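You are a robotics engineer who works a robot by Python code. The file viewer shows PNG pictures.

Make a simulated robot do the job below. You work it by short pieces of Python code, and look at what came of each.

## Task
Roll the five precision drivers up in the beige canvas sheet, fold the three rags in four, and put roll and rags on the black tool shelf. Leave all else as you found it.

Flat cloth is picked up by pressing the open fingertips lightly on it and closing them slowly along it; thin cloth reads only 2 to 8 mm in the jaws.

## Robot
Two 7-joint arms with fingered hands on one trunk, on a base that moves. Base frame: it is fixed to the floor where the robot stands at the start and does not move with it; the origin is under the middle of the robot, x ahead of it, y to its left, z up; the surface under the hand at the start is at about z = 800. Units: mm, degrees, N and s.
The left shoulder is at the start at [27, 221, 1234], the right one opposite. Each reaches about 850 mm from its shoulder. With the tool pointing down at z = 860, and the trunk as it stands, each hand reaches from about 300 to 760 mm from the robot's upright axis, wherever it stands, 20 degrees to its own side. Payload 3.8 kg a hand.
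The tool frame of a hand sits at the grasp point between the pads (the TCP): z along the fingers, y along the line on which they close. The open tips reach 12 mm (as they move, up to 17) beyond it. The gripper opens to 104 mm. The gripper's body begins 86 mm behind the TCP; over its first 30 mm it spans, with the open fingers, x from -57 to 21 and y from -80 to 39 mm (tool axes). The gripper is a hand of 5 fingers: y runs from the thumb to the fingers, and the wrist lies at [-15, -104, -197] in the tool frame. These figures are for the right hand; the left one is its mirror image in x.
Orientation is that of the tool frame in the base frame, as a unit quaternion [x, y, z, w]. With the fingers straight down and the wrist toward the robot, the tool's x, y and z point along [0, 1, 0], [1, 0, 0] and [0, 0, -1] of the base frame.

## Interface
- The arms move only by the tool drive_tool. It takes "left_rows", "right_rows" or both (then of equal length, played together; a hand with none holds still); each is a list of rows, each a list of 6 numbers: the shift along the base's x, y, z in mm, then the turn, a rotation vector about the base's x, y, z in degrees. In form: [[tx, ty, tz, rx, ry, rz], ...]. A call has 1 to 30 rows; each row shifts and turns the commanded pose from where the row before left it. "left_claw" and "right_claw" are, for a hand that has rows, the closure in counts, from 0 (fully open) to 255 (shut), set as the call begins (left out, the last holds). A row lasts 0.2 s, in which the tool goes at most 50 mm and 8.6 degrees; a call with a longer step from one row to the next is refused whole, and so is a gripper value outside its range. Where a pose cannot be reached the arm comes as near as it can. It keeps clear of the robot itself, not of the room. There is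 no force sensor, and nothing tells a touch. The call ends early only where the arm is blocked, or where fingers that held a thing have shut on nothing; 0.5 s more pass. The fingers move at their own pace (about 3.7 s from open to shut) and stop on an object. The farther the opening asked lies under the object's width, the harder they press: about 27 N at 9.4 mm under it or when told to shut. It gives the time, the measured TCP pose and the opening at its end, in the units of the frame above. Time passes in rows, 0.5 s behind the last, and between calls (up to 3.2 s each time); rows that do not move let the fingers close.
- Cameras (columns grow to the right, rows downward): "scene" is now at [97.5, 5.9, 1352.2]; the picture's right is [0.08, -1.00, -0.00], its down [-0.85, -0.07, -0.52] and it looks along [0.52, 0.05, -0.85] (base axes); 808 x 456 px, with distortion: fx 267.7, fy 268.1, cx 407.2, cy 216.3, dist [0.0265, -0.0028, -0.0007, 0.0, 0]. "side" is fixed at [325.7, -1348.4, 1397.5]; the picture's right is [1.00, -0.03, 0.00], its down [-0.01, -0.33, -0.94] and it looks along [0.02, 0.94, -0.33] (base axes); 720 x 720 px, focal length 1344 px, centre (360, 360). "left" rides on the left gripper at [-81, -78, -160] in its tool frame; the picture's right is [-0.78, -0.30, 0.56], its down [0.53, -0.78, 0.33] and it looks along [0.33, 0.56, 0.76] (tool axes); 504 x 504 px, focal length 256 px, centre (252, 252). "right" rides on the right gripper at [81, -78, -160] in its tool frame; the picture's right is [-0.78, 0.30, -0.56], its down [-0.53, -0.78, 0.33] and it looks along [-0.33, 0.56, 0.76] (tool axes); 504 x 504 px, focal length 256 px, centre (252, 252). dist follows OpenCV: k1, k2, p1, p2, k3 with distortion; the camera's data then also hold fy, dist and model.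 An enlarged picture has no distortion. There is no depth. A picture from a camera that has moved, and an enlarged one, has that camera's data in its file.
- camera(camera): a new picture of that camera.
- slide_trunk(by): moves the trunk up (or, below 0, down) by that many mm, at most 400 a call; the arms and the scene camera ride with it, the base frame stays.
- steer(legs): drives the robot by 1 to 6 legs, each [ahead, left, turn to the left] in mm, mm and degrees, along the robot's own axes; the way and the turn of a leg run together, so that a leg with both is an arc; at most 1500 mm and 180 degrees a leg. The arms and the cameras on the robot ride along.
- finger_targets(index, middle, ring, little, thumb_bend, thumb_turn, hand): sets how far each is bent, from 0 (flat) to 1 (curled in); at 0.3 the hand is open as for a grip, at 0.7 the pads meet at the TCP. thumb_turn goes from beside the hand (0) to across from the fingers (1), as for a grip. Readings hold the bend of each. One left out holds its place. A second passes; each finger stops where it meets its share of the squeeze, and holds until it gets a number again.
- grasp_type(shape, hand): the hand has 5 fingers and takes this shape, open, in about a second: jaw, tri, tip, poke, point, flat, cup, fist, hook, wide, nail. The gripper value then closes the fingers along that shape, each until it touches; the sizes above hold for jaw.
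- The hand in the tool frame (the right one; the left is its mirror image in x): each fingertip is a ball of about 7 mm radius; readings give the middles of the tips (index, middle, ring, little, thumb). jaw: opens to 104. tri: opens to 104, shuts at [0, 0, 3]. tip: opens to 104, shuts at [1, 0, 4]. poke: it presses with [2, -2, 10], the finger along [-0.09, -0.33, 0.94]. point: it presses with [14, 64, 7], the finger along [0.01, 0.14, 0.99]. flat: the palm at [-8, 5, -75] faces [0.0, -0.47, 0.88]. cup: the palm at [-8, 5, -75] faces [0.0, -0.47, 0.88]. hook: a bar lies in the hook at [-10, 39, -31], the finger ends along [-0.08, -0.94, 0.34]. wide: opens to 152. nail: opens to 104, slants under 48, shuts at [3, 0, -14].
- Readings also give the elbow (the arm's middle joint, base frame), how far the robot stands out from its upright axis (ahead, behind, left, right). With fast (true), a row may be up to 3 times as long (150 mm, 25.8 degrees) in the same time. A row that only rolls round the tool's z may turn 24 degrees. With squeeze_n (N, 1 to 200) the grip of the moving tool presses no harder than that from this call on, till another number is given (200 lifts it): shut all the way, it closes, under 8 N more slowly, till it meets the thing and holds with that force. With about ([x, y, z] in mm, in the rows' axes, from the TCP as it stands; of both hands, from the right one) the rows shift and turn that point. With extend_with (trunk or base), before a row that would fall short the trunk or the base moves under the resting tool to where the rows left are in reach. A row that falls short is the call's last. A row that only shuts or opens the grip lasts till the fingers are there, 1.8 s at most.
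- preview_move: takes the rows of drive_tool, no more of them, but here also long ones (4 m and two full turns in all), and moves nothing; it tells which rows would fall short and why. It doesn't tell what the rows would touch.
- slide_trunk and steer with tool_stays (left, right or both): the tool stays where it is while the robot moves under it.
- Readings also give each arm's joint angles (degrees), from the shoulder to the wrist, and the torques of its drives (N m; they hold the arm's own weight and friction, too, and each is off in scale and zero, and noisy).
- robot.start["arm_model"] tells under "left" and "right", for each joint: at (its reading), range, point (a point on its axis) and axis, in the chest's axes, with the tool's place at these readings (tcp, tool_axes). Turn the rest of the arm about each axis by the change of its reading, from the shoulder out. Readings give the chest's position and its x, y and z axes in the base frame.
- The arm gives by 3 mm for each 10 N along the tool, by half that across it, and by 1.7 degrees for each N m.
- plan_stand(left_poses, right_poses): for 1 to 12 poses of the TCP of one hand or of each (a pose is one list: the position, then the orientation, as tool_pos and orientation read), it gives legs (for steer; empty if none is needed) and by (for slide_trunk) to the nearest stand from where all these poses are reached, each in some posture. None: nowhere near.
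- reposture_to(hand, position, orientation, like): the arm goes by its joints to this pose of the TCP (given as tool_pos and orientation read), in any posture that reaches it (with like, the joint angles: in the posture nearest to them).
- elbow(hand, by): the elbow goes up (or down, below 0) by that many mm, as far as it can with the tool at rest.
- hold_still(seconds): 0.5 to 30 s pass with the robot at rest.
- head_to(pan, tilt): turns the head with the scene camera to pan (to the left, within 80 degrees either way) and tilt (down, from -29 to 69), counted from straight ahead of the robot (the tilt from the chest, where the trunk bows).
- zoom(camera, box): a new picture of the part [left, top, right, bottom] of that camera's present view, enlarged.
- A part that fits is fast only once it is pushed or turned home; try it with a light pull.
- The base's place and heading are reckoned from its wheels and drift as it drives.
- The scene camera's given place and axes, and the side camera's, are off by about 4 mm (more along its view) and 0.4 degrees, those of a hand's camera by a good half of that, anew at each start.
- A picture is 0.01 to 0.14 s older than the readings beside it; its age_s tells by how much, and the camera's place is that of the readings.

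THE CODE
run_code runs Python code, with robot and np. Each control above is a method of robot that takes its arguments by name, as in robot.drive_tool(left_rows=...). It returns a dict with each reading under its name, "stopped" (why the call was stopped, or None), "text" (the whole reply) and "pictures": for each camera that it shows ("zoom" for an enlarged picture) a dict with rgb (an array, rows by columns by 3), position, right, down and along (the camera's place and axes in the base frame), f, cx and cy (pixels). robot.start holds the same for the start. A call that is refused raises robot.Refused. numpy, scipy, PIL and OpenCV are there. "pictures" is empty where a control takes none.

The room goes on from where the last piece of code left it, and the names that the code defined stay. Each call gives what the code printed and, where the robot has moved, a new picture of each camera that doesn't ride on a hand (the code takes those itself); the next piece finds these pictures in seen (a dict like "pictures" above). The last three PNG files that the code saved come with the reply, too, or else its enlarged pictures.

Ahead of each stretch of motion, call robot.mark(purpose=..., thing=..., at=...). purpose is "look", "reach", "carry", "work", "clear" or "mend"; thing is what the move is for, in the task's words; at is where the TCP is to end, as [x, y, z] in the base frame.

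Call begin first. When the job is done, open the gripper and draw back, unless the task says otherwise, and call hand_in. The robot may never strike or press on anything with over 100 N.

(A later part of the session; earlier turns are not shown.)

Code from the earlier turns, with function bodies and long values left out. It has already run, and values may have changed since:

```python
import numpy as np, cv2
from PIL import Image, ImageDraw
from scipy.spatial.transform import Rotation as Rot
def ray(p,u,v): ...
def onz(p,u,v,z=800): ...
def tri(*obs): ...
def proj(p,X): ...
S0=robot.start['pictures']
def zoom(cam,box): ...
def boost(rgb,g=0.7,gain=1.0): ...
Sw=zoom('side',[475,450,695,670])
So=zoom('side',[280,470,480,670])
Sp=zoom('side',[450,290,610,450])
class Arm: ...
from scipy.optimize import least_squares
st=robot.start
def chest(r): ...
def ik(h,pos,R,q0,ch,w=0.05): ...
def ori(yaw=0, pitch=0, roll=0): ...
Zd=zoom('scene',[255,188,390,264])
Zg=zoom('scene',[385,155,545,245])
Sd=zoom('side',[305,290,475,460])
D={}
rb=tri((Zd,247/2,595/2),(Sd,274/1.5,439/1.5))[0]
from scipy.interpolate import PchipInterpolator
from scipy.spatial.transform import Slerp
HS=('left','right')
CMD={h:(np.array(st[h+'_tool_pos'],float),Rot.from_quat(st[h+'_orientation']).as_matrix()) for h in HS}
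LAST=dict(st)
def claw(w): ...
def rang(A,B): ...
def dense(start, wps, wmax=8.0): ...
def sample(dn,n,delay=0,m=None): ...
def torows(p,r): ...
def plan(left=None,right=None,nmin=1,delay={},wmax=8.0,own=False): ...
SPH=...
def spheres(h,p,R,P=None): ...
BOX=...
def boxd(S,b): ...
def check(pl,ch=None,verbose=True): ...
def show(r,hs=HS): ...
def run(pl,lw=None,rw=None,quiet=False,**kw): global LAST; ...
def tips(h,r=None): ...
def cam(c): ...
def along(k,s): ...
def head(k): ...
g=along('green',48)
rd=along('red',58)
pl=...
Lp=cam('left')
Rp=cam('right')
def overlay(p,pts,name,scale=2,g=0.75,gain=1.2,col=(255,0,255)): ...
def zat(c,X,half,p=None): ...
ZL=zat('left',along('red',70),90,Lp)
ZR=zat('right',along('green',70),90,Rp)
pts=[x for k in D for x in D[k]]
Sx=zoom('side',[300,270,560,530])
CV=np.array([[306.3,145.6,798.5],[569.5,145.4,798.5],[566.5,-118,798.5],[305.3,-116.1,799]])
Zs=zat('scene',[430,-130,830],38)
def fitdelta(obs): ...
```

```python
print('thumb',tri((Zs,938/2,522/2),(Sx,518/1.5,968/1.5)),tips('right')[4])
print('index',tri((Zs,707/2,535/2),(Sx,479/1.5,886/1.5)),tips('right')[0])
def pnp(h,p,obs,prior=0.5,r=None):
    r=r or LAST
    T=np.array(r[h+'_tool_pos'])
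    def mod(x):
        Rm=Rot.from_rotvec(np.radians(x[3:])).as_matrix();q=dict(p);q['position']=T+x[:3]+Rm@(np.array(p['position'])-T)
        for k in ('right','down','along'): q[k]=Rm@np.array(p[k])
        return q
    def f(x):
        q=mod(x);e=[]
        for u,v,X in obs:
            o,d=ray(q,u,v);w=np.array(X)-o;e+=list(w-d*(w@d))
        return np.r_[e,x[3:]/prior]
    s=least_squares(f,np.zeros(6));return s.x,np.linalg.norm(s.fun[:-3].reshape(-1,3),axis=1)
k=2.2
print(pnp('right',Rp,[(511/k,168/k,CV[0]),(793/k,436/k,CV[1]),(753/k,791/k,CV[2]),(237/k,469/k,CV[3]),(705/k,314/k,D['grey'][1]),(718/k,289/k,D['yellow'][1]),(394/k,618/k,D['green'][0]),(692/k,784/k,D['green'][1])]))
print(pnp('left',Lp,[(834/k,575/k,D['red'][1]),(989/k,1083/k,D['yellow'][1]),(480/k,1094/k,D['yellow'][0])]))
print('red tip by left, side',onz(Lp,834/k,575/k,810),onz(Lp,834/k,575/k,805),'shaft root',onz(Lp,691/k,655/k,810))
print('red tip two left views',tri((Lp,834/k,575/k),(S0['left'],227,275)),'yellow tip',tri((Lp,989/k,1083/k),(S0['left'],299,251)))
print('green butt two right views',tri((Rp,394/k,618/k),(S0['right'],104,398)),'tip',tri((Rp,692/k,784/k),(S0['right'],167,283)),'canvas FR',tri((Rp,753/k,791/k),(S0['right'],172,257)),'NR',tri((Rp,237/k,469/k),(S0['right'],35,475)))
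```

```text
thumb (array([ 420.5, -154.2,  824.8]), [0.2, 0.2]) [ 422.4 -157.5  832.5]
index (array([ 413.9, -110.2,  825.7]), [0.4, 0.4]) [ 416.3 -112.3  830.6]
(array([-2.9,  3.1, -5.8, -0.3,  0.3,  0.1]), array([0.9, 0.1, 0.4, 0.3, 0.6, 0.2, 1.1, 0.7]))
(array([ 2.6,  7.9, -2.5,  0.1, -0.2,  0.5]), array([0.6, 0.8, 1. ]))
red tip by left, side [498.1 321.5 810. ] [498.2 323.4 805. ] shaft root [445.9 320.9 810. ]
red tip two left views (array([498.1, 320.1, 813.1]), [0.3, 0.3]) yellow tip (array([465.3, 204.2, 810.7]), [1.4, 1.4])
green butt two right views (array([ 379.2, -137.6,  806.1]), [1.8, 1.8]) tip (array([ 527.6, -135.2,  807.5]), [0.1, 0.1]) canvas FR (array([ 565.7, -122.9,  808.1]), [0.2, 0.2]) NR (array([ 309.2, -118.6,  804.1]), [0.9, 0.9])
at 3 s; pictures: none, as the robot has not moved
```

```python
robot.mark(purpose='reach',thing='green and red precision drivers',at=[425,-139.5,817])
pl=plan(right=[([424.5,-139.3,828],None,10),([425,-139.5,817],None,8)],left=[([409.5,321,828],None,10),([409,320.5,816.3],None,8)])
r=run(pl,lw=28,rw=25)
def wait(n=1,lw=None,rw=None,quiet=False,**kw):
    global LAST
    args={}
    if lw is not None: args.update(left_rows=[[0]*6]*n,left_claw=claw(lw))
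    if rw is not None: args.update(right_rows=[[0]*6]*n,right_claw=claw(rw))
    r=robot.drive_tool(**args,**kw);LAST=r
    if not quiet: show(r,[h for h,w in (('left',lw),('right',rw)) if w is not None])
    return r
r=wait(1,lw=0,rw=0,squeeze_n=8)
def handzoom(h,half=70,X=None):
    return zat(h,CMD[h][0] if X is None else X,half)
overlay(handzoom('left'),tips('left'),'a.png',1.6);overlay(handzoom('right'),tips('right'),'b.png',1.6)
Sx=zoom('side',[340,430,500,590]);overlay(Sx,None,'c.png',1.2)
```

```text
t 4.3 stopped None chest [-12.4, -0.2, 1236.2]
left [409.1 320.5 816.3] err [0.1 0.  0. ] 0.3 w 28.3 elbow [74.1, 241.1, 945.0] q [6.8, 4.4, -3.9, 104.2, -34.2, -107.0, 83.5] tq [7.39, 1.19, 0.41, 6.57, -0.64, 0.07, 0.01]
    tips [[-6.3, 21.1, 4.0], [11.3, 21.9, 3.0], [26.9, 21.9, -0.2], [42.8, 24.6, -13.1], [-0.5, -22.1, 2.9]]
right [ 425.5 -139.1  817.4] err [0.5 0.4 0.4] 0.2 w 26.8 elbow [127.0, -337.9, 984.1] q [19.1, 25.4, -19.2, 93.5, 63.9, -86.9, -68.8] tq [11.07, 1.95, 5.35, 6.19, 0.86, 0.41, 0.03]
    tips [[5.2, 18.4, 4.0], [-11.0, 20.0, 3.3], [-27.4, 19.3, 0.5], [-42.3, 22.7, -12.2], [0.0, -20.5, 2.7]]
t 6.0 stopped None chest [-12.8, -0.3, 1236.3]
left [408.9 320.1 817.5] err [-0.1 -0.4  1.2] 0.3 w 7.9 elbow [74.1, 241.1, 945.0] q [6.8, 4.4, -3.9, 104.3, -34.2, -107.1, 83.4] tq [7.16, 1.69, 0.28, 5.55, -0.39, 0.03, -0.01]
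    tips [[-6.6, 12.3, 5.2], [11.2, 11.8, 3.6], [27.9, 8.6, 0.5], [43.4, 8.5, -12.7], [-1.7, -14.1, 4.3]]
right [ 425.1 -139.1  818.1] err [0.1 0.4 1.1] 0.2 w 11.2 elbow [127.0, -337.9, 984.1] q [19.1, 25.4, -19.2, 93.6, 64.0, -86.9, -68.8] tq [10.71, 2.5, 5.16, 5.37, 0.65, 0.27, 0.03]
    tips [[6.2, 11.5, 3.5], [-10.7, 9.9, 4.0], [-27.4, 6.3, 0.4], [-42.7, 8.1, -11.5], [0.8, -14.1, 3.4]]
at 6 s; pictures: scene, side, a.png, b.png, c.png
```

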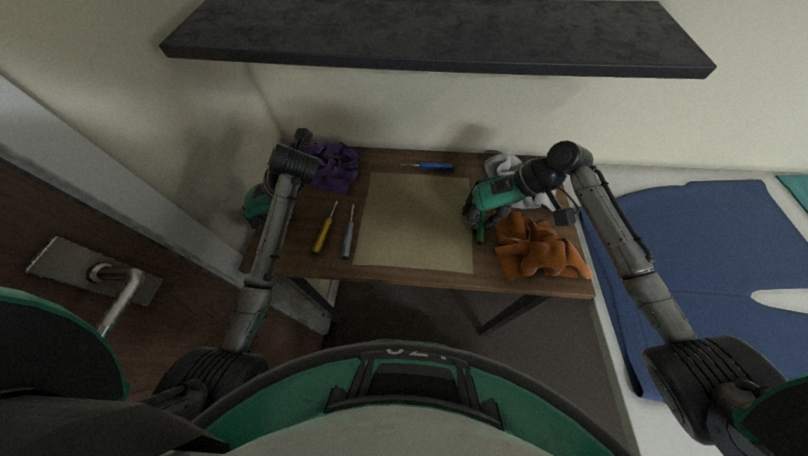

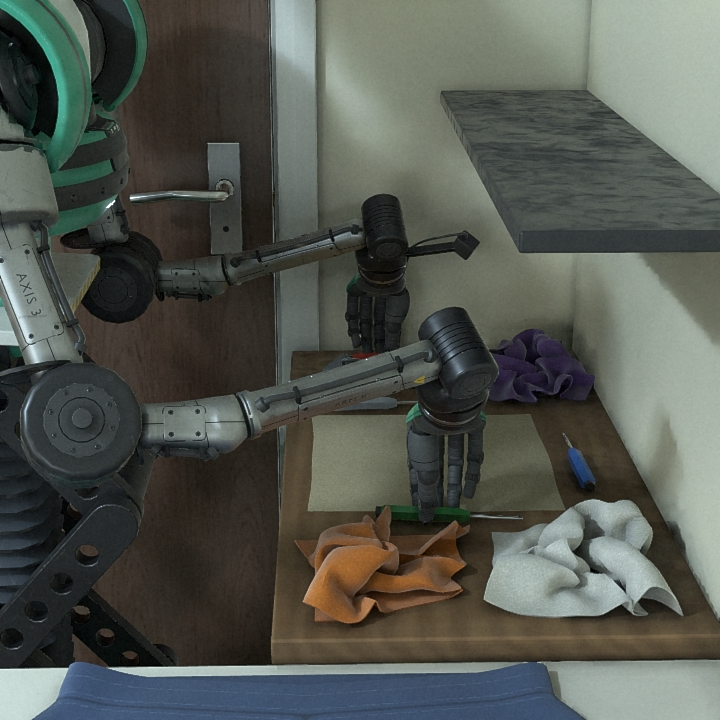

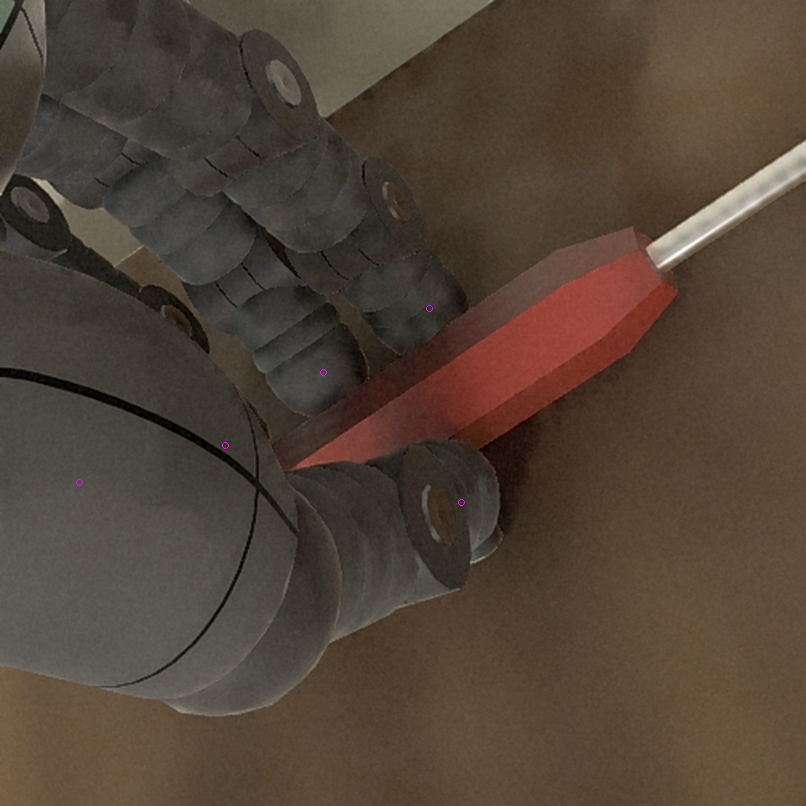

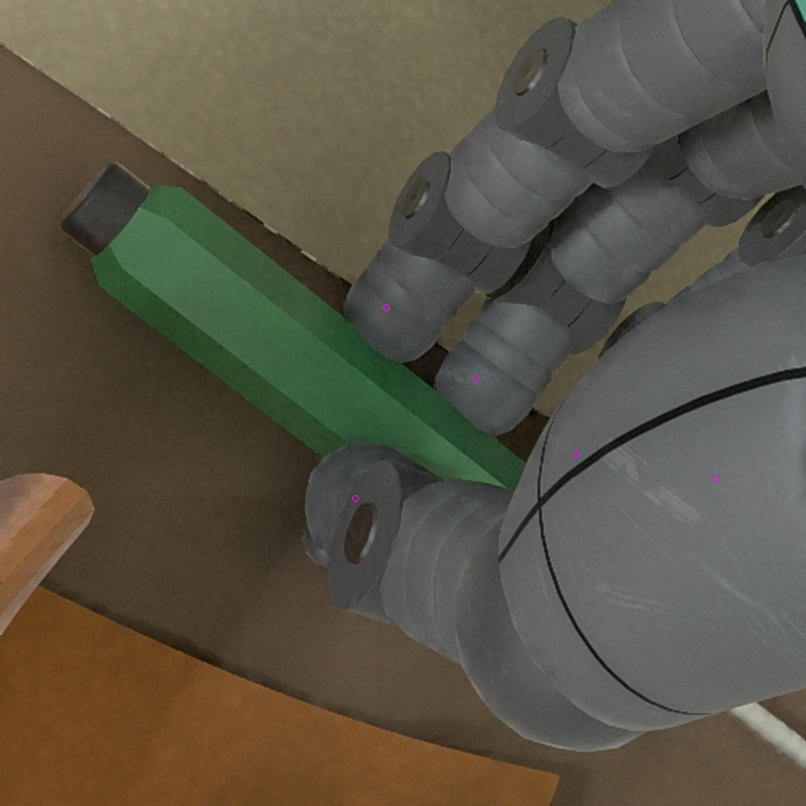

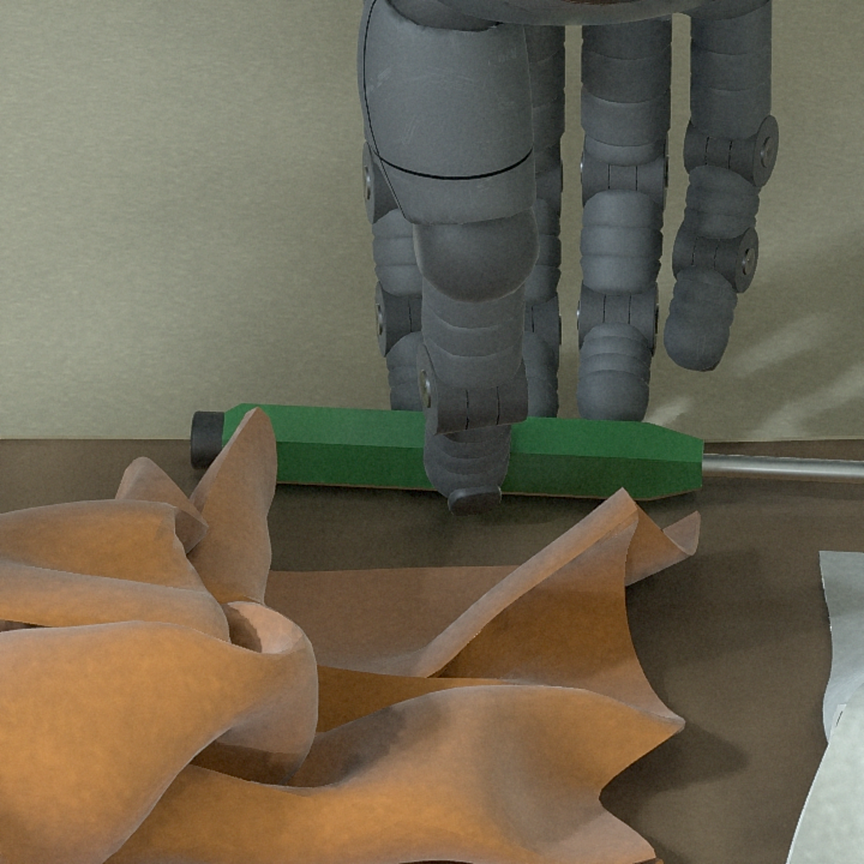

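```python
robot.mark(purpose='carry',thing='green and red precision drivers',at=[425,-139,850])
pl=plan(right=[([425,-139,850],None,9)],left=[([409,320,850],None,9)])
r=run(pl)
HL=handzoom('left',110);HR=handzoom('right',110)
overlay(HL,tips('left'),'a.png',1.6);overlay(HR,tips('right'),'b.png',1.6)
Sx=zoom('side',[360,410,540,590]);overlay(Sx,None,'c.png',1.2)
```

```text
STOPPED time: 7.5
left_tool_pos: [408.7, 320.4, 849.3]
left_orientation: [-0.003, 1.0, 0.002, -0.002]
left_grip_width: 0.0
left_shape: jaw
left_bend: [0.69, 0.7, 0.71, 0.71, 0.7, 1.0]
left_fingertips: [[-6.2, 4.7, 4.1], [11.2, 6.0, 3.9], [27.9, 4.0, 0.0], [44.2, 6.6, -11.8], [0.6, -6.0, 3.6]]
left_joint angles: [8.5, 5.5, -4.4, 108.2, -34.1, -112.0, 80.7]
left_joint torques: [8.41, 1.21, 0.56, 6.61, -0.61, -0.02, -0.08]
left_elbow: [81.9, 247.0, 946.9]
right_tool_pos: [425.3, -138.5, 850.2]
right_orientation: [-0.001, 1.0, 0.0, -0.001]
right_grip_width: 0.0
right_shape: jaw
right_bend: [0.68, 0.71, 0.71, 0.71, 0.7, 1.0]
right_fingertips: [[5.8, 5.3, 5.8], [-11.5, 2.8, 4.7], [-27.6, 4.0, 0.3], [-42.4, 5.7, -12.0], [0.2, -5.8, 3.1]]
right_joint angles: [20.5, 26.3, -18.4, 97.5, 65.2, -90.2, -65.0]
right_joint torques: [11.58, 2.25, 5.54, 6.4, 0.82, 0.38, 0.03]
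right_elbow: [132.0, -342.1, 988.0]
left joints allow a turn about the tool's z of: [300.0, -30.0]
right joints allow a turn about the tool's z of: [120.0, -140.0]
trunk travel left (down, up): [-308.0, 149.0]
robot x, y, heading: [0.3, 1.3, 0.0]
stands out: [490.0, 320.0, 370.0, 420.0]
chest position: [-12.5, 0.1, 1236.6]
chest axes: [[0.9982, 0.0, -0.0599], [0.0, 1.0, -0.0002], [0.0599, 0.0002, 0.9982]]
head pan, tilt: [4.6, 54.9]
stopped in row 5 (right hand): the held thing left the tool; the commanded pose is now the measured one
t 7.5 stopped stopped in row 5 (right hand): the held thing left the tool; the commanded pose is now the measured one chest [-12.5, 0.1, 1236.6]
left [408.7 320.4 849.3] err [-0.3  0.4 -0.7] 0.3 w 0.0 elbow [81.9, 247.0, 946.9] q [8.5, 5.5, -4.4, 108.2, -34.1, -112.0, 80.7] tq [8.41, 1.21, 0.56, 6.61, -0.61, -0.02, -0.08]
    tips [[-6.2, 4.7, 4.1], [11.2, 6.0, 3.9], [27.9, 4.0, 0.0], [44.2, 6.6, -11.8], [0.6, -6.0, 3.6]]
right [ 425.3 -138.5  850.2] err [0.3 0.5 0.2] 0.2 w 0.0 elbow [132.0, -342.1, 988.0] q [20.5, 26.3, -18.4, 97.5, 65.2, -90.2, -65.0] tq [11.58, 2.25, 5.54, 6.4, 0.82, 0.38, 0.03]
    tips [[5.8, 5.3, 5.8], [-11.5, 2.8, 4.7], [-27.6, 4.0, 0.3], [-42.4, 5.7, -12.0], [0.2, -5.8, 3.1]]
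at 8 s; pictures: scene, side, a.png, b.png, c.png
```

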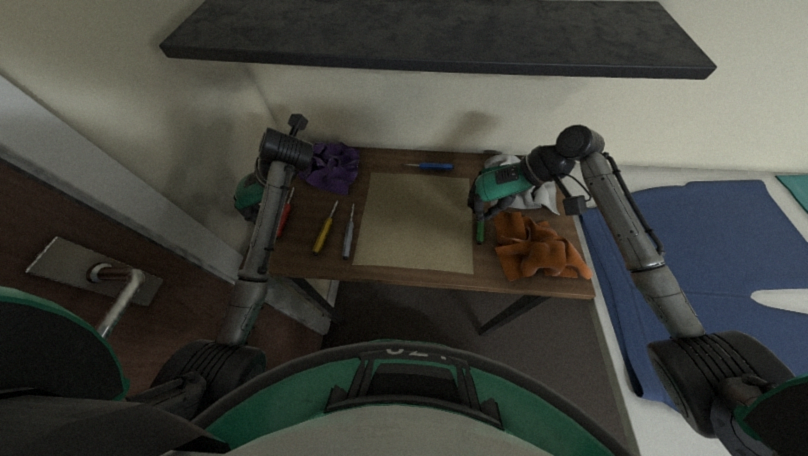

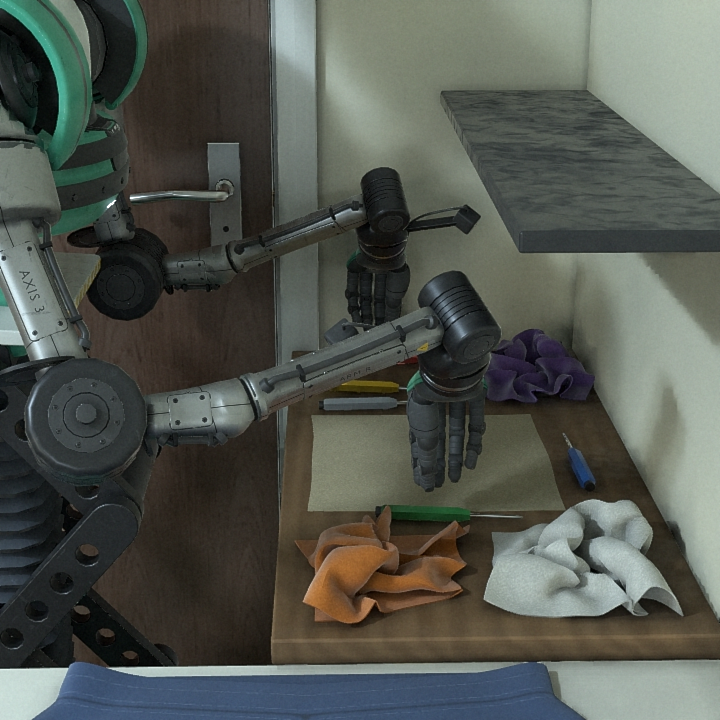

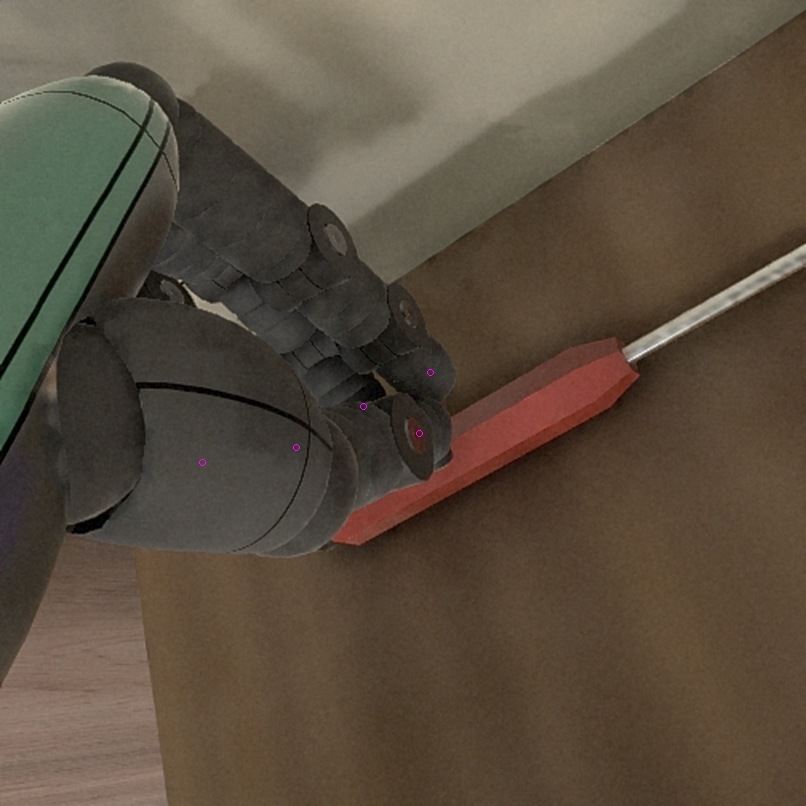

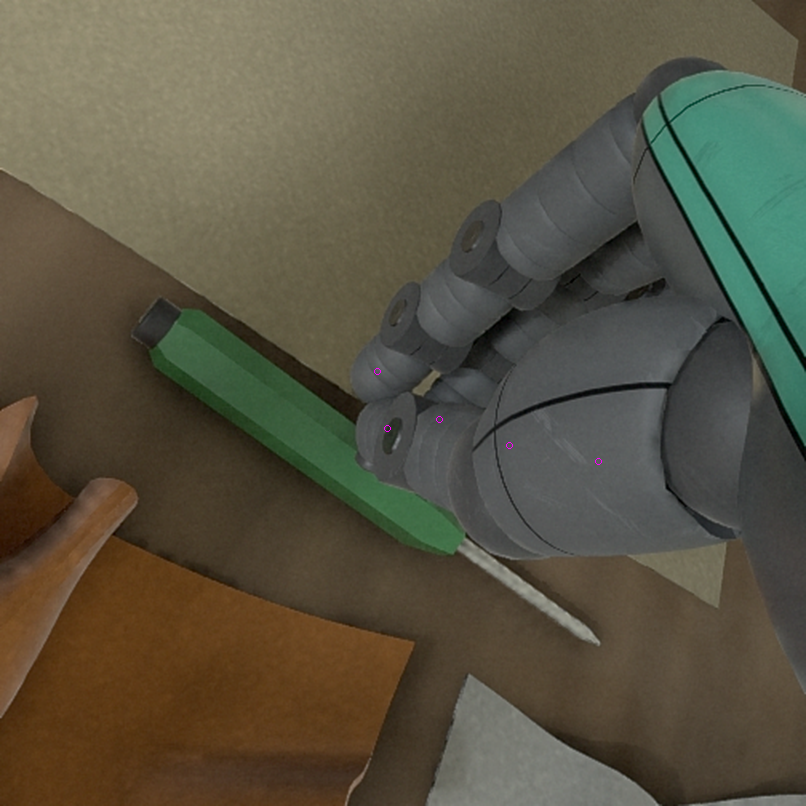

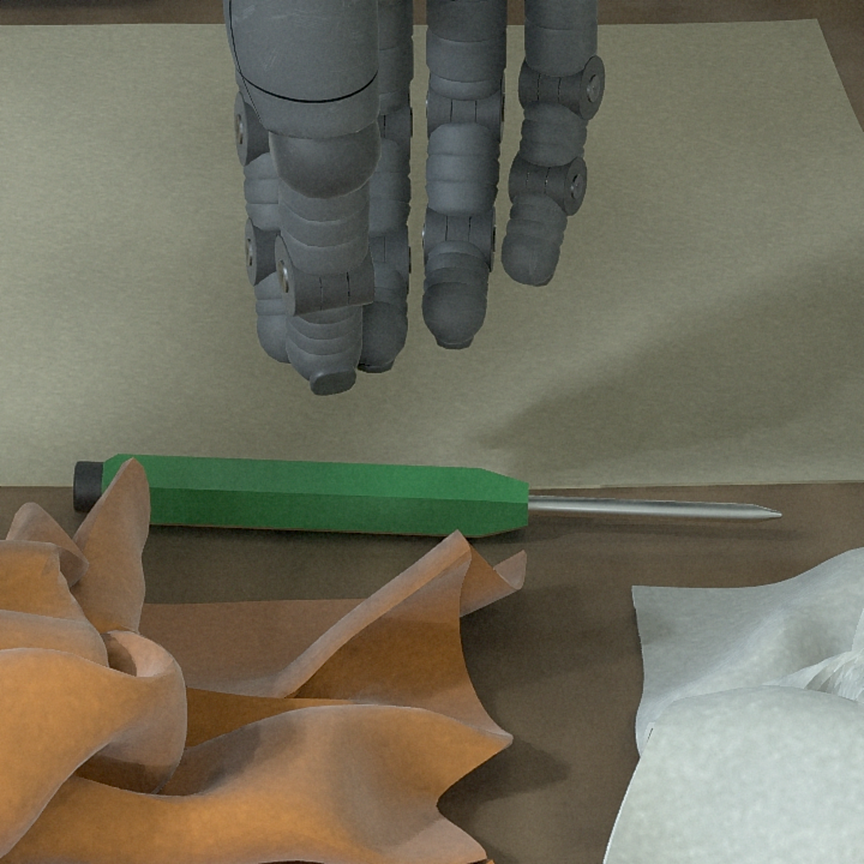

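```python
def sync(hs=HS):
    for h in hs: CMD[h]=(np.array(LAST[h+'_tool_pos'],float),Rot.from_quat(LAST[h+'_orientation']).as_matrix())
sync()
print('green now',onz(HR,147/1.6,320/1.6,811),onz(HR,600/1.6,644/1.6,811))
print('red now',onz(HL,627/1.6,355/1.6,811),onz(HL,806/1.6,252/1.6,811))
robot.mark(purpose='mend',thing='green and red precision drivers',at=[425,-140,835])
LAST=robot.grasp_type(shape='nail',hand='right')
LAST=robot.grasp_type(shape='nail',hand='left')
show(LAST)
```

```text
green now [ 377.3 -135.1  811. ] [ 522.4 -150.1  811. ]
red now [445.9 321.1 811. ] [489.  321.6 811. ]
t 9.6 stopped None chest [-12.5, -0.1, 1236.6]
left [408.7 320.  849.5] err [ 0.  -0.4  0.2] 0.0 w 98.2 elbow [82.1, 246.0, 947.0] q [8.5, 5.4, -4.4, 108.2, -34.1, -112.0, 80.7] tq [8.37, 1.91, 0.46, 6.27, -0.63, 0.07, -0.03]
    tips [[-0.4, 56.6, 3.0], [8.5, -5.9, -42.8], [23.9, -9.3, -52.2], [35.2, -9.3, -59.0], [-0.2, -56.5, 4.1]]
right [ 425.3 -138.5  850. ] err [ 0.   0.  -0.2] 0.1 w 93.5 elbow [132.0, -342.1, 988.0] q [20.5, 26.3, -18.4, 97.5, 65.2, -90.2, -65.0] tq [11.79, 2.4, 5.32, 6.37, 0.75, 0.37, 0.06]
    tips [[0.8, 53.7, 4.2], [-9.0, -4.2, -46.7], [-25.6, -6.4, -55.3], [-37.5, -8.3, -61.3], [0.4, -59.4, 1.4]]
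at 10 s; pictures: scene, side
```

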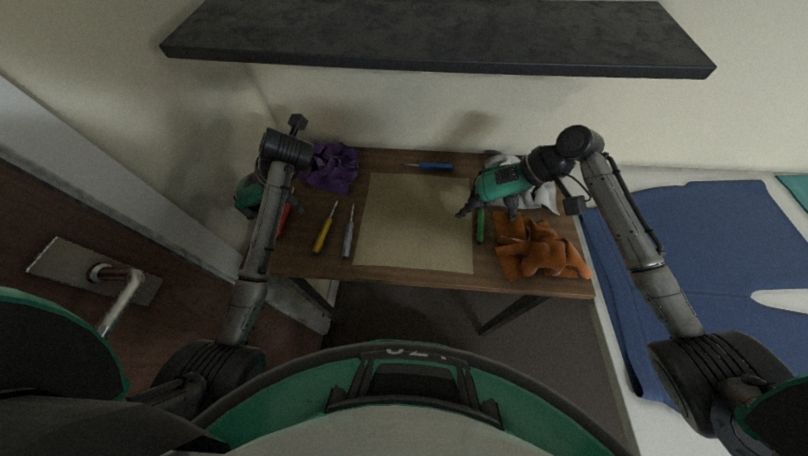

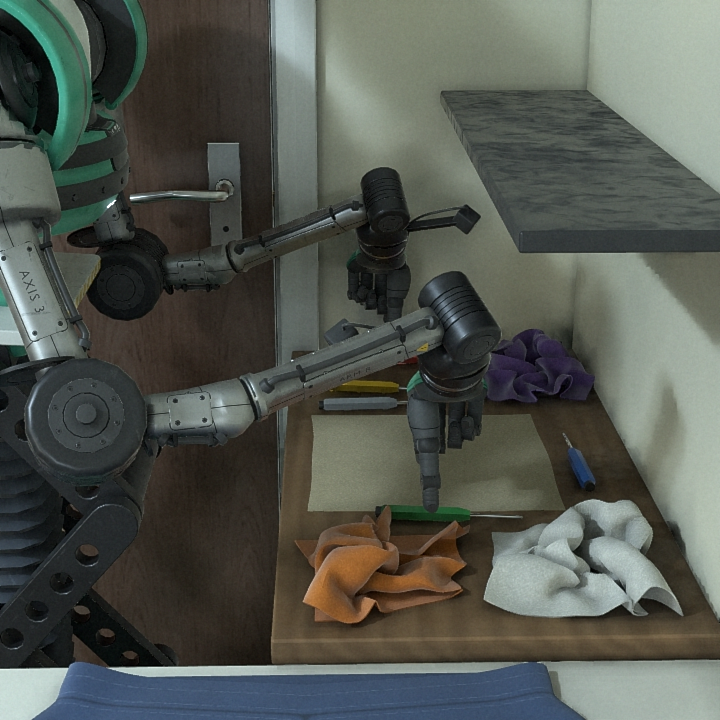

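```python
robot.mark(purpose='mend',thing='green and red precision drivers',at=[431,-140.7,828])
pl=plan(right=[([431,-140.7,828],ori(84.1),2.2)],left=[([405,320.7,828],ori(90.5),2.2)])
r=run(pl,lw=28,rw=28,squeeze_n=5)
HL=handzoom('left',80);HR=handzoom('right',80)
overlay(HL,tips('left'),'a.png',1.6);overlay(HR,tips('right'),'b.png',1.6)
Zs=zat('scene',[430,-135,815],38);overlay(Zs,tips('right'),'c.png',1.6)
print(tips('left')[[0,4]],tips('right')[[0,4]])
```

```text
t 12.8 stopped None chest [-12.5, -0.1, 1236.6]
left [405.1 320.4 828.4] err [ 0.1 -0.3  0.4] 0.3 w 28.3 elbow [72.9, 244.0, 944.9] q [6.6, 5.0, -4.2, 106.5, -33.9, -108.9, 82.7] tq [7.67, 1.26, 0.66, 6.48, -0.63, 0.08, -0.03]
    tips [[-1.7, 20.5, -13.9], [8.7, -3.9, -46.8], [24.9, -6.5, -55.7], [37.2, -8.1, -62.5], [-2.1, -22.1, -14.4]]
right [ 430.7 -141.3  828.3] err [-0.3 -0.6  0.3] 0.3 w 28.3 elbow [121.9, -339.8, 983.0] q [18.0, 25.8, -17.7, 96.2, 62.6, -85.2, -63.2] tq [11.02, 1.97, 4.65, 6.15, 0.71, 0.57, -0.02]
    tips [[1.8, 22.1, -12.4], [-9.0, -4.2, -46.7], [-25.6, -6.4, -55.3], [-36.1, -8.3, -60.3], [1.8, -21.6, -15.6]]
[[406.7 340.9 842.4]
 [407.4 298.3 842.7]] [[ 431.1 -119.2  840.8]
 [ 426.7 -162.7  843.8]]
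at 13 s; pictures: scene, side, a.png, b.png, c.png
```

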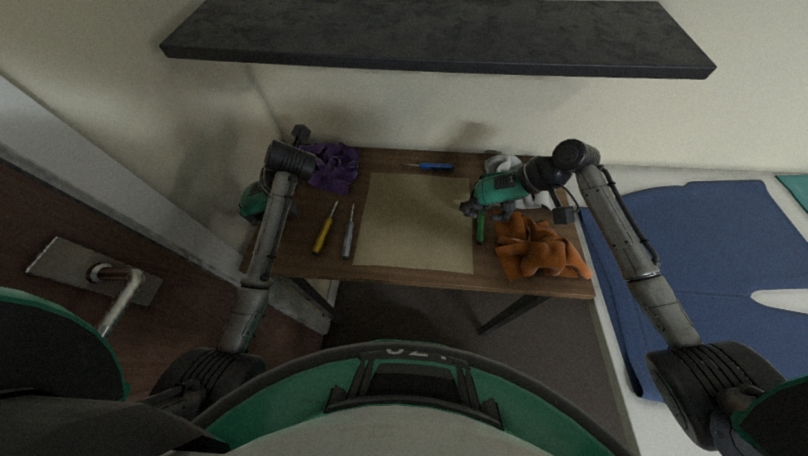

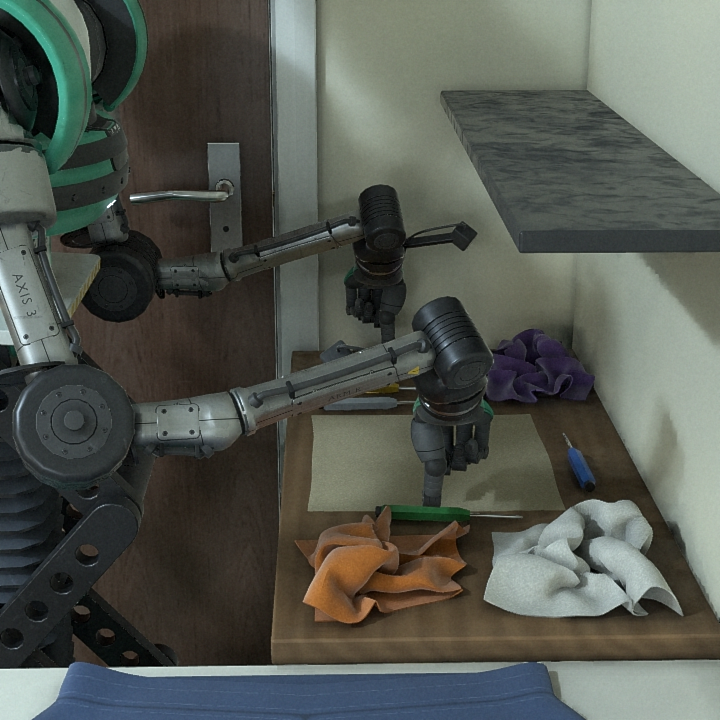

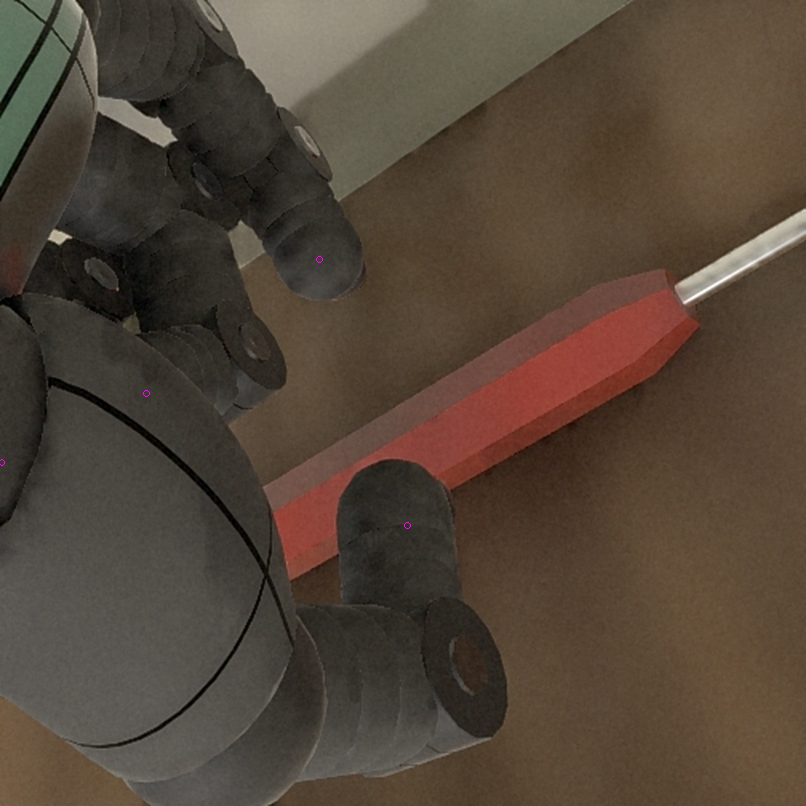

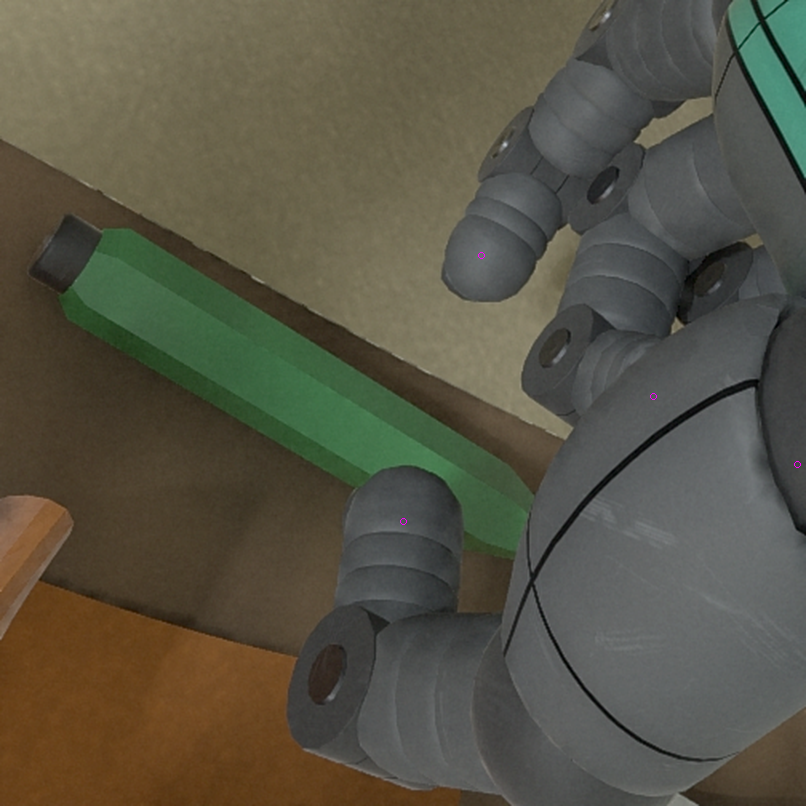

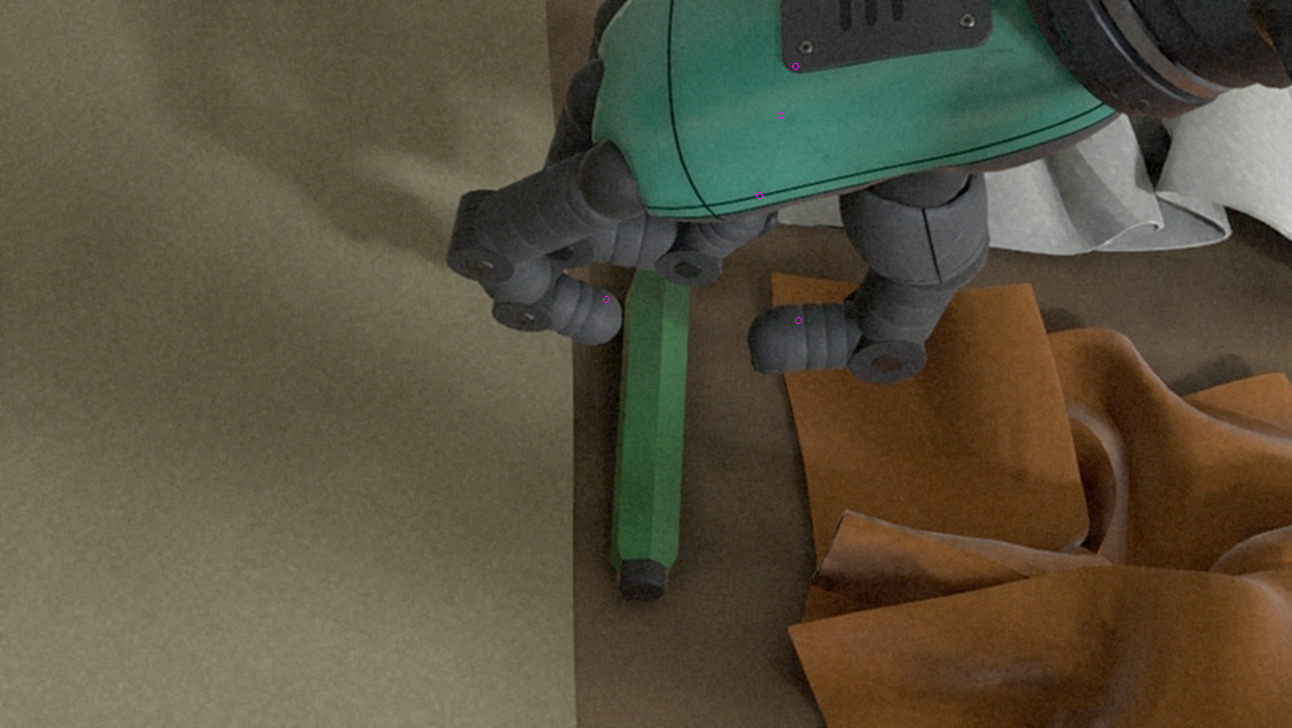

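```python
robot.mark(purpose='reach',thing='green and red precision drivers',at=[431,-141,797])
pl=plan(right=[([431.5,-141.3,797],None,8)],left=[([404,321.3,797],None,8)])
r=run(pl)
HL=handzoom('left',80);HR=handzoom('right',80)
overlay(HL,tips('left'),'a.png',1.6);overlay(HR,tips('right'),'b.png',1.6)
Zs=zat('scene',[430,-135,815],38);overlay(Zs,tips('right'),'c.png',1.6)
print(tips('left')[[0,4]],tips('right')[[0,4]])
```

```text
t 14.1 stopped None chest [-12.6, -0.1, 1236.6]
left [404.3 320.7 797.6] err [ 0.3 -0.6  0.6] 0.3 w 28.3 elbow [65.8, 240.9, 944.0] q [5.2, 4.3, -4.0, 102.5, -33.8, -104.4, 85.5] tq [7.2, 1.18, 0.01, 6.41, -0.56, -0.04, -0.03]
    tips [[-1.7, 20.5, -13.9], [8.7, -3.9, -46.8], [24.9, -6.5, -55.7], [37.2, -8.1, -62.5], [-2.1, -22.1, -14.4]]
right [ 431.7 -141.1  797.9] err [0.2 0.2 0.9] 0.3 w 28.3 elbow [119.0, -335.0, 979.9] q [17.3, 24.9, -18.7, 91.9, 61.9, -81.8, -66.8] tq [10.4, 2.34, 5.03, 6.05, 0.69, 0.36, -0.05]
    tips [[2.1, 21.5, -14.2], [-9.0, -4.2, -46.7], [-25.6, -6.4, -55.3], [-36.1, -8.3, -60.3], [1.8, -21.6, -15.6]]
[[405.9 341.2 811.6]
 [406.6 298.6 811.9]] [[ 431.7 -119.6  812.2]
 [ 427.7 -162.5  813.4]]
at 14 s; pictures: scene, side, a.png, b.png, c.png
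```

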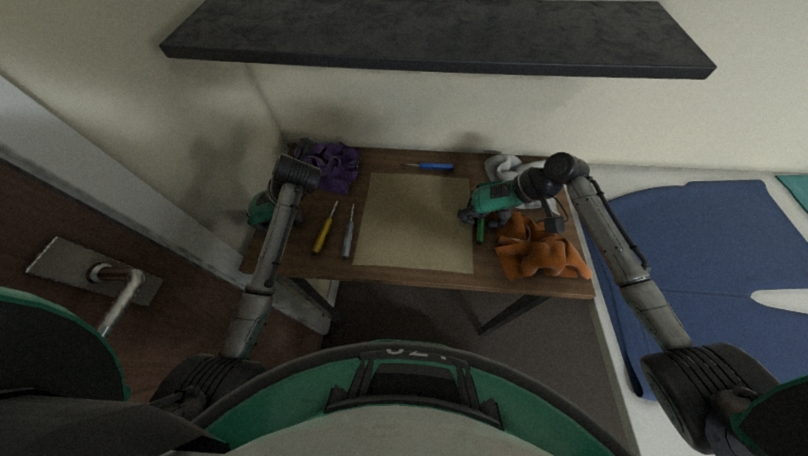

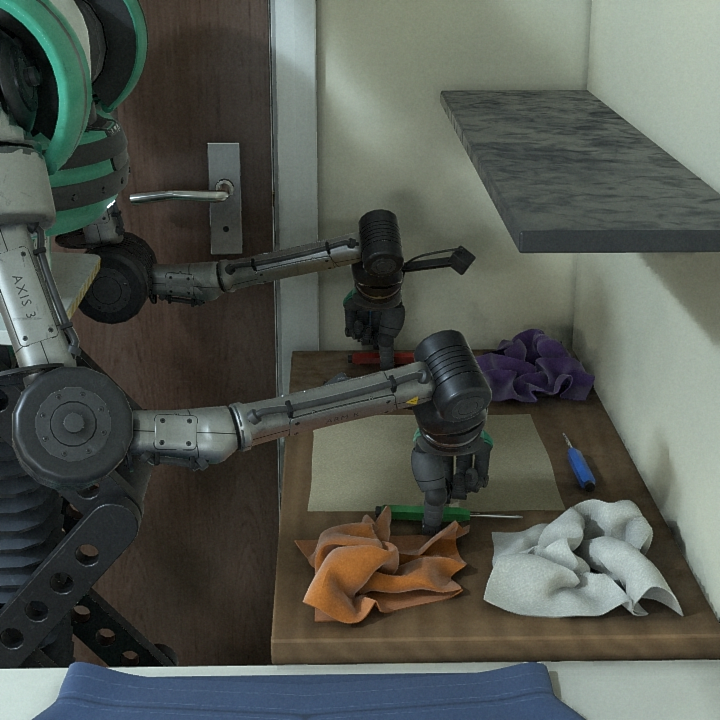

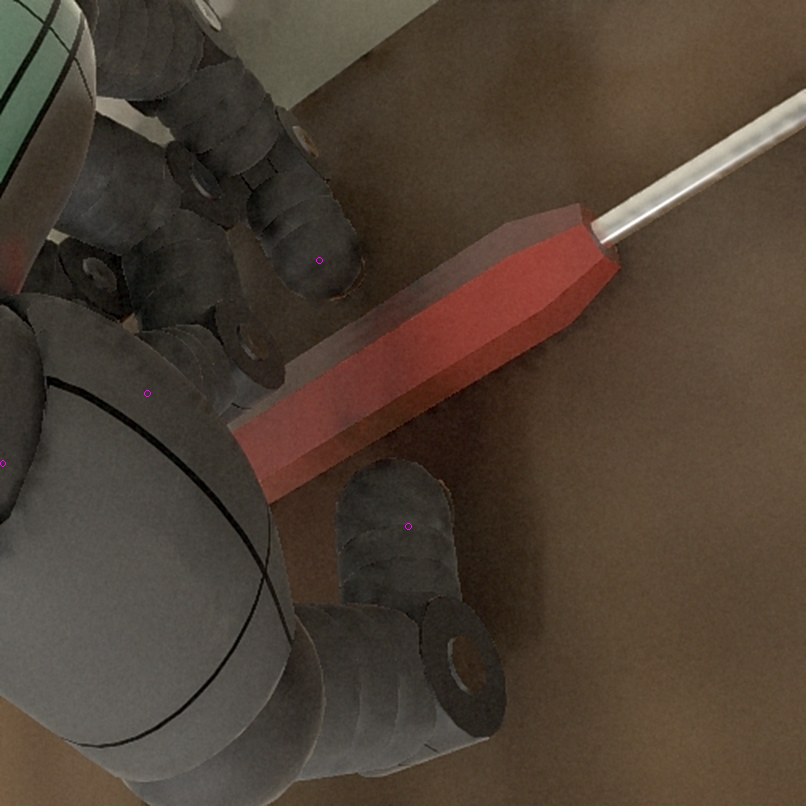

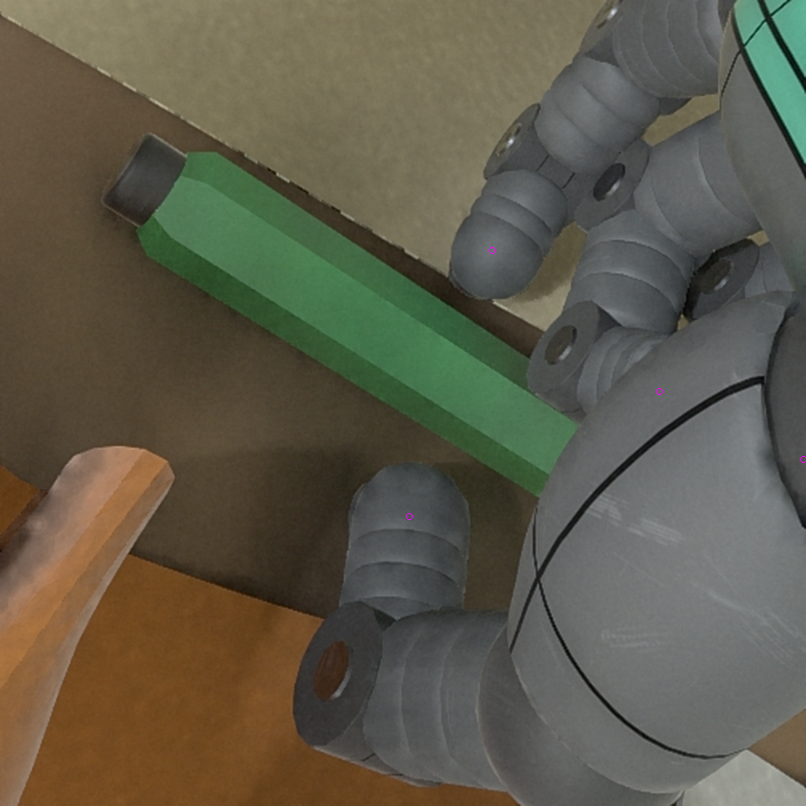

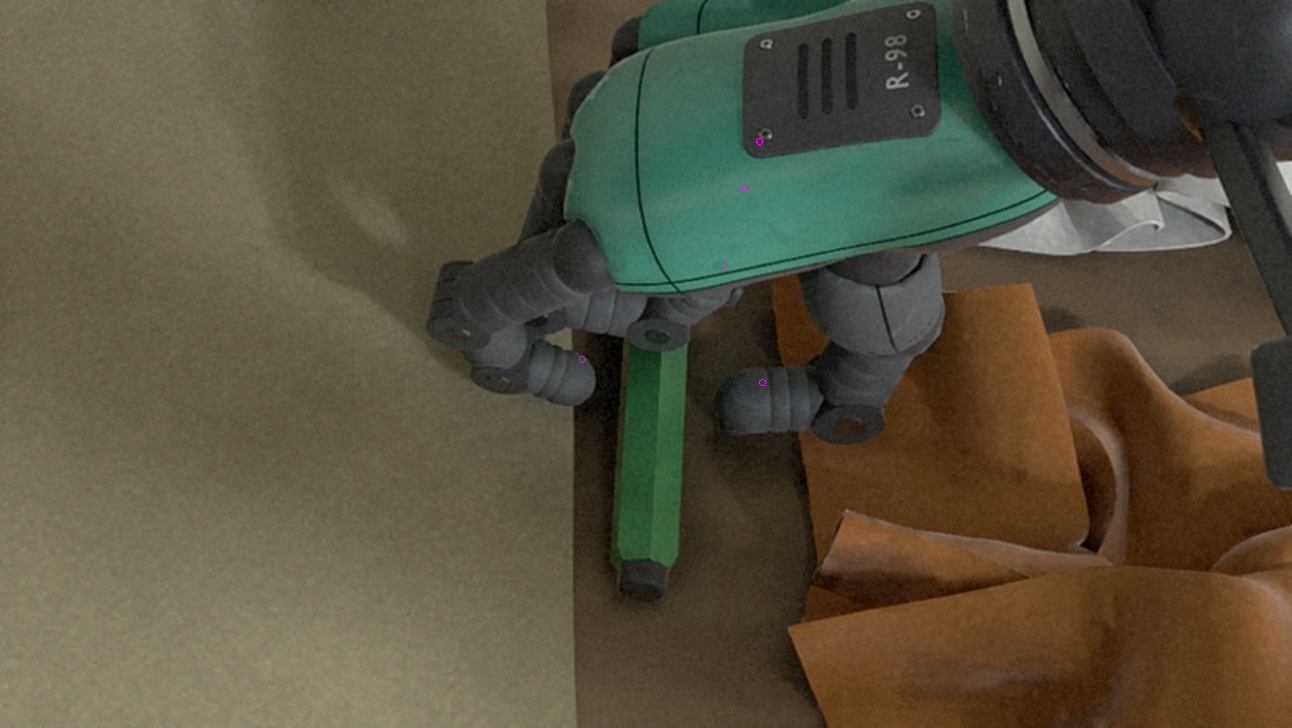

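```python
pl=plan(right=[([431.5,-141.3,796],None,8)],left=[([404,321.8,794.5],None,8)])
r=run(pl)
r=wait(1,lw=0,rw=0,squeeze_n=5)
robot.mark(purpose='carry',thing='green and red precision drivers',at=[431,-141,825])
pl=plan(right=[([431.5,-141.3,825],None,8)],left=[([404,321.8,825],None,8)])
r=run(pl)
if r['stopped']: sync()
HL=handzoom('left',120);HR=handzoom('right',120)
overlay(HL,tips('left'),'a.png',1.6);overlay(HR,tips('right'),'b.png',1.6)
Sx=zoom('side',[360,410,540,590]);overlay(Sx,None,'c.png',1.2)
```

```text
t 14.8 stopped None chest [-13.2, -0.4, 1236.3]
left [404.2 321.4 796.4] err [ 0.2 -0.4  1.9] 0.4 w 28.6 elbow [65.8, 240.9, 944.0] q [5.2, 4.4, -3.9, 102.3, -33.9, -104.0, 85.6] tq [6.03, 0.7, 0.04, 5.04, -0.18, 0.11, -0.03]
    tips [[-1.7, 20.5, -13.9], [8.7, -3.9, -46.8], [24.9, -6.5, -55.7], [37.2, -8.1, -62.5], [-2.1, -22.1, -14.4]]
right [ 431.4 -141.1  797.5] err [-0.1  0.2  1.5] 0.3 w 28.6 elbow [119.0, -335.0, 979.9] q [17.3, 24.8, -18.7, 91.8, 61.9, -81.7, -66.9] tq [10.1, 2.62, 4.37, 5.28, 0.39, 0.39, -0.02]
    tips [[2.1, 21.5, -14.2], [-9.0, -4.2, -46.7], [-25.6, -6.4, -55.3], [-36.1, -8.3, -60.3], [1.8, -21.6, -15.6]]
t 16.3 stopped None chest [-13.1, -0.1, 1236.3]
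left [404.3 321.8 796.3] err [0.3 0.  1.8] 0.3 w 14.2 elbow [65.8, 240.9, 944.0] q [5.2, 4.4, -3.9, 102.3, -33.9, -104.0, 85.7] tq [6.56, 0.68, -0.08, 4.92, 0.03, 0.01, -0.07]
    tips [[-2.6, 13.6, -14.9], [8.8, -4.4, -50.5], [25.2, -6.9, -59.6], [36.2, -8.4, -64.5], [-1.9, -14.4, -15.9]]
right [ 431.5 -141.2  797.5] err [0.  0.1 1.5] 0.3 w 11.8 elbow [119.0, -335.0, 979.9] q [17.2, 24.8, -18.7, 91.8, 61.9, -81.7, -66.8] tq [9.98, 2.97, 4.52, 5.14, 0.54, 0.16, 0.04]
    tips [[3.9, 10.9, -13.8], [-9.0, -4.4, -51.1], [-24.9, -7.2, -59.7], [-35.6, -7.7, -65.3], [2.2, -15.1, -15.0]]
t 17.6 stopped None chest [-12.4, 0.0, 1236.4]
left [404.  321.6 825.7] err [ 0.  -0.2  0.7] 0.2 w 12.3 elbow [70.9, 241.9, 945.0] q [6.2, 4.5, -3.7, 106.4, -34.4, -108.2, 82.5] tq [8.26, 2.11, 0.54, 6.16, -0.66, -0.01, -0.06]
    tips [[-2.6, 13.0, -14.0], [8.9, -2.8, -56.3], [25.1, -5.2, -64.0], [37.0, -6.5, -68.7], [-2.7, -14.6, -15.0]]
right [ 430.9 -141.2  824.9] err [-0.6  0.1 -0.1] 0.4 w 10.5 elbow [121.9, -339.9, 983.0] q [18.0, 25.9, -18.0, 95.8, 62.7, -84.6, -63.5] tq [11.54, 3.0, 5.05, 5.98, 0.81, 0.43, 0.06]
    tips [[2.5, 12.1, -13.6], [-9.1, -3.2, -56.3], [-25.5, -4.7, -63.9], [-37.6, -6.2, -69.3], [2.2, -15.1, -15.0]]
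at 18 s; pictures: scene, side, a.png, b.png, c.png
```

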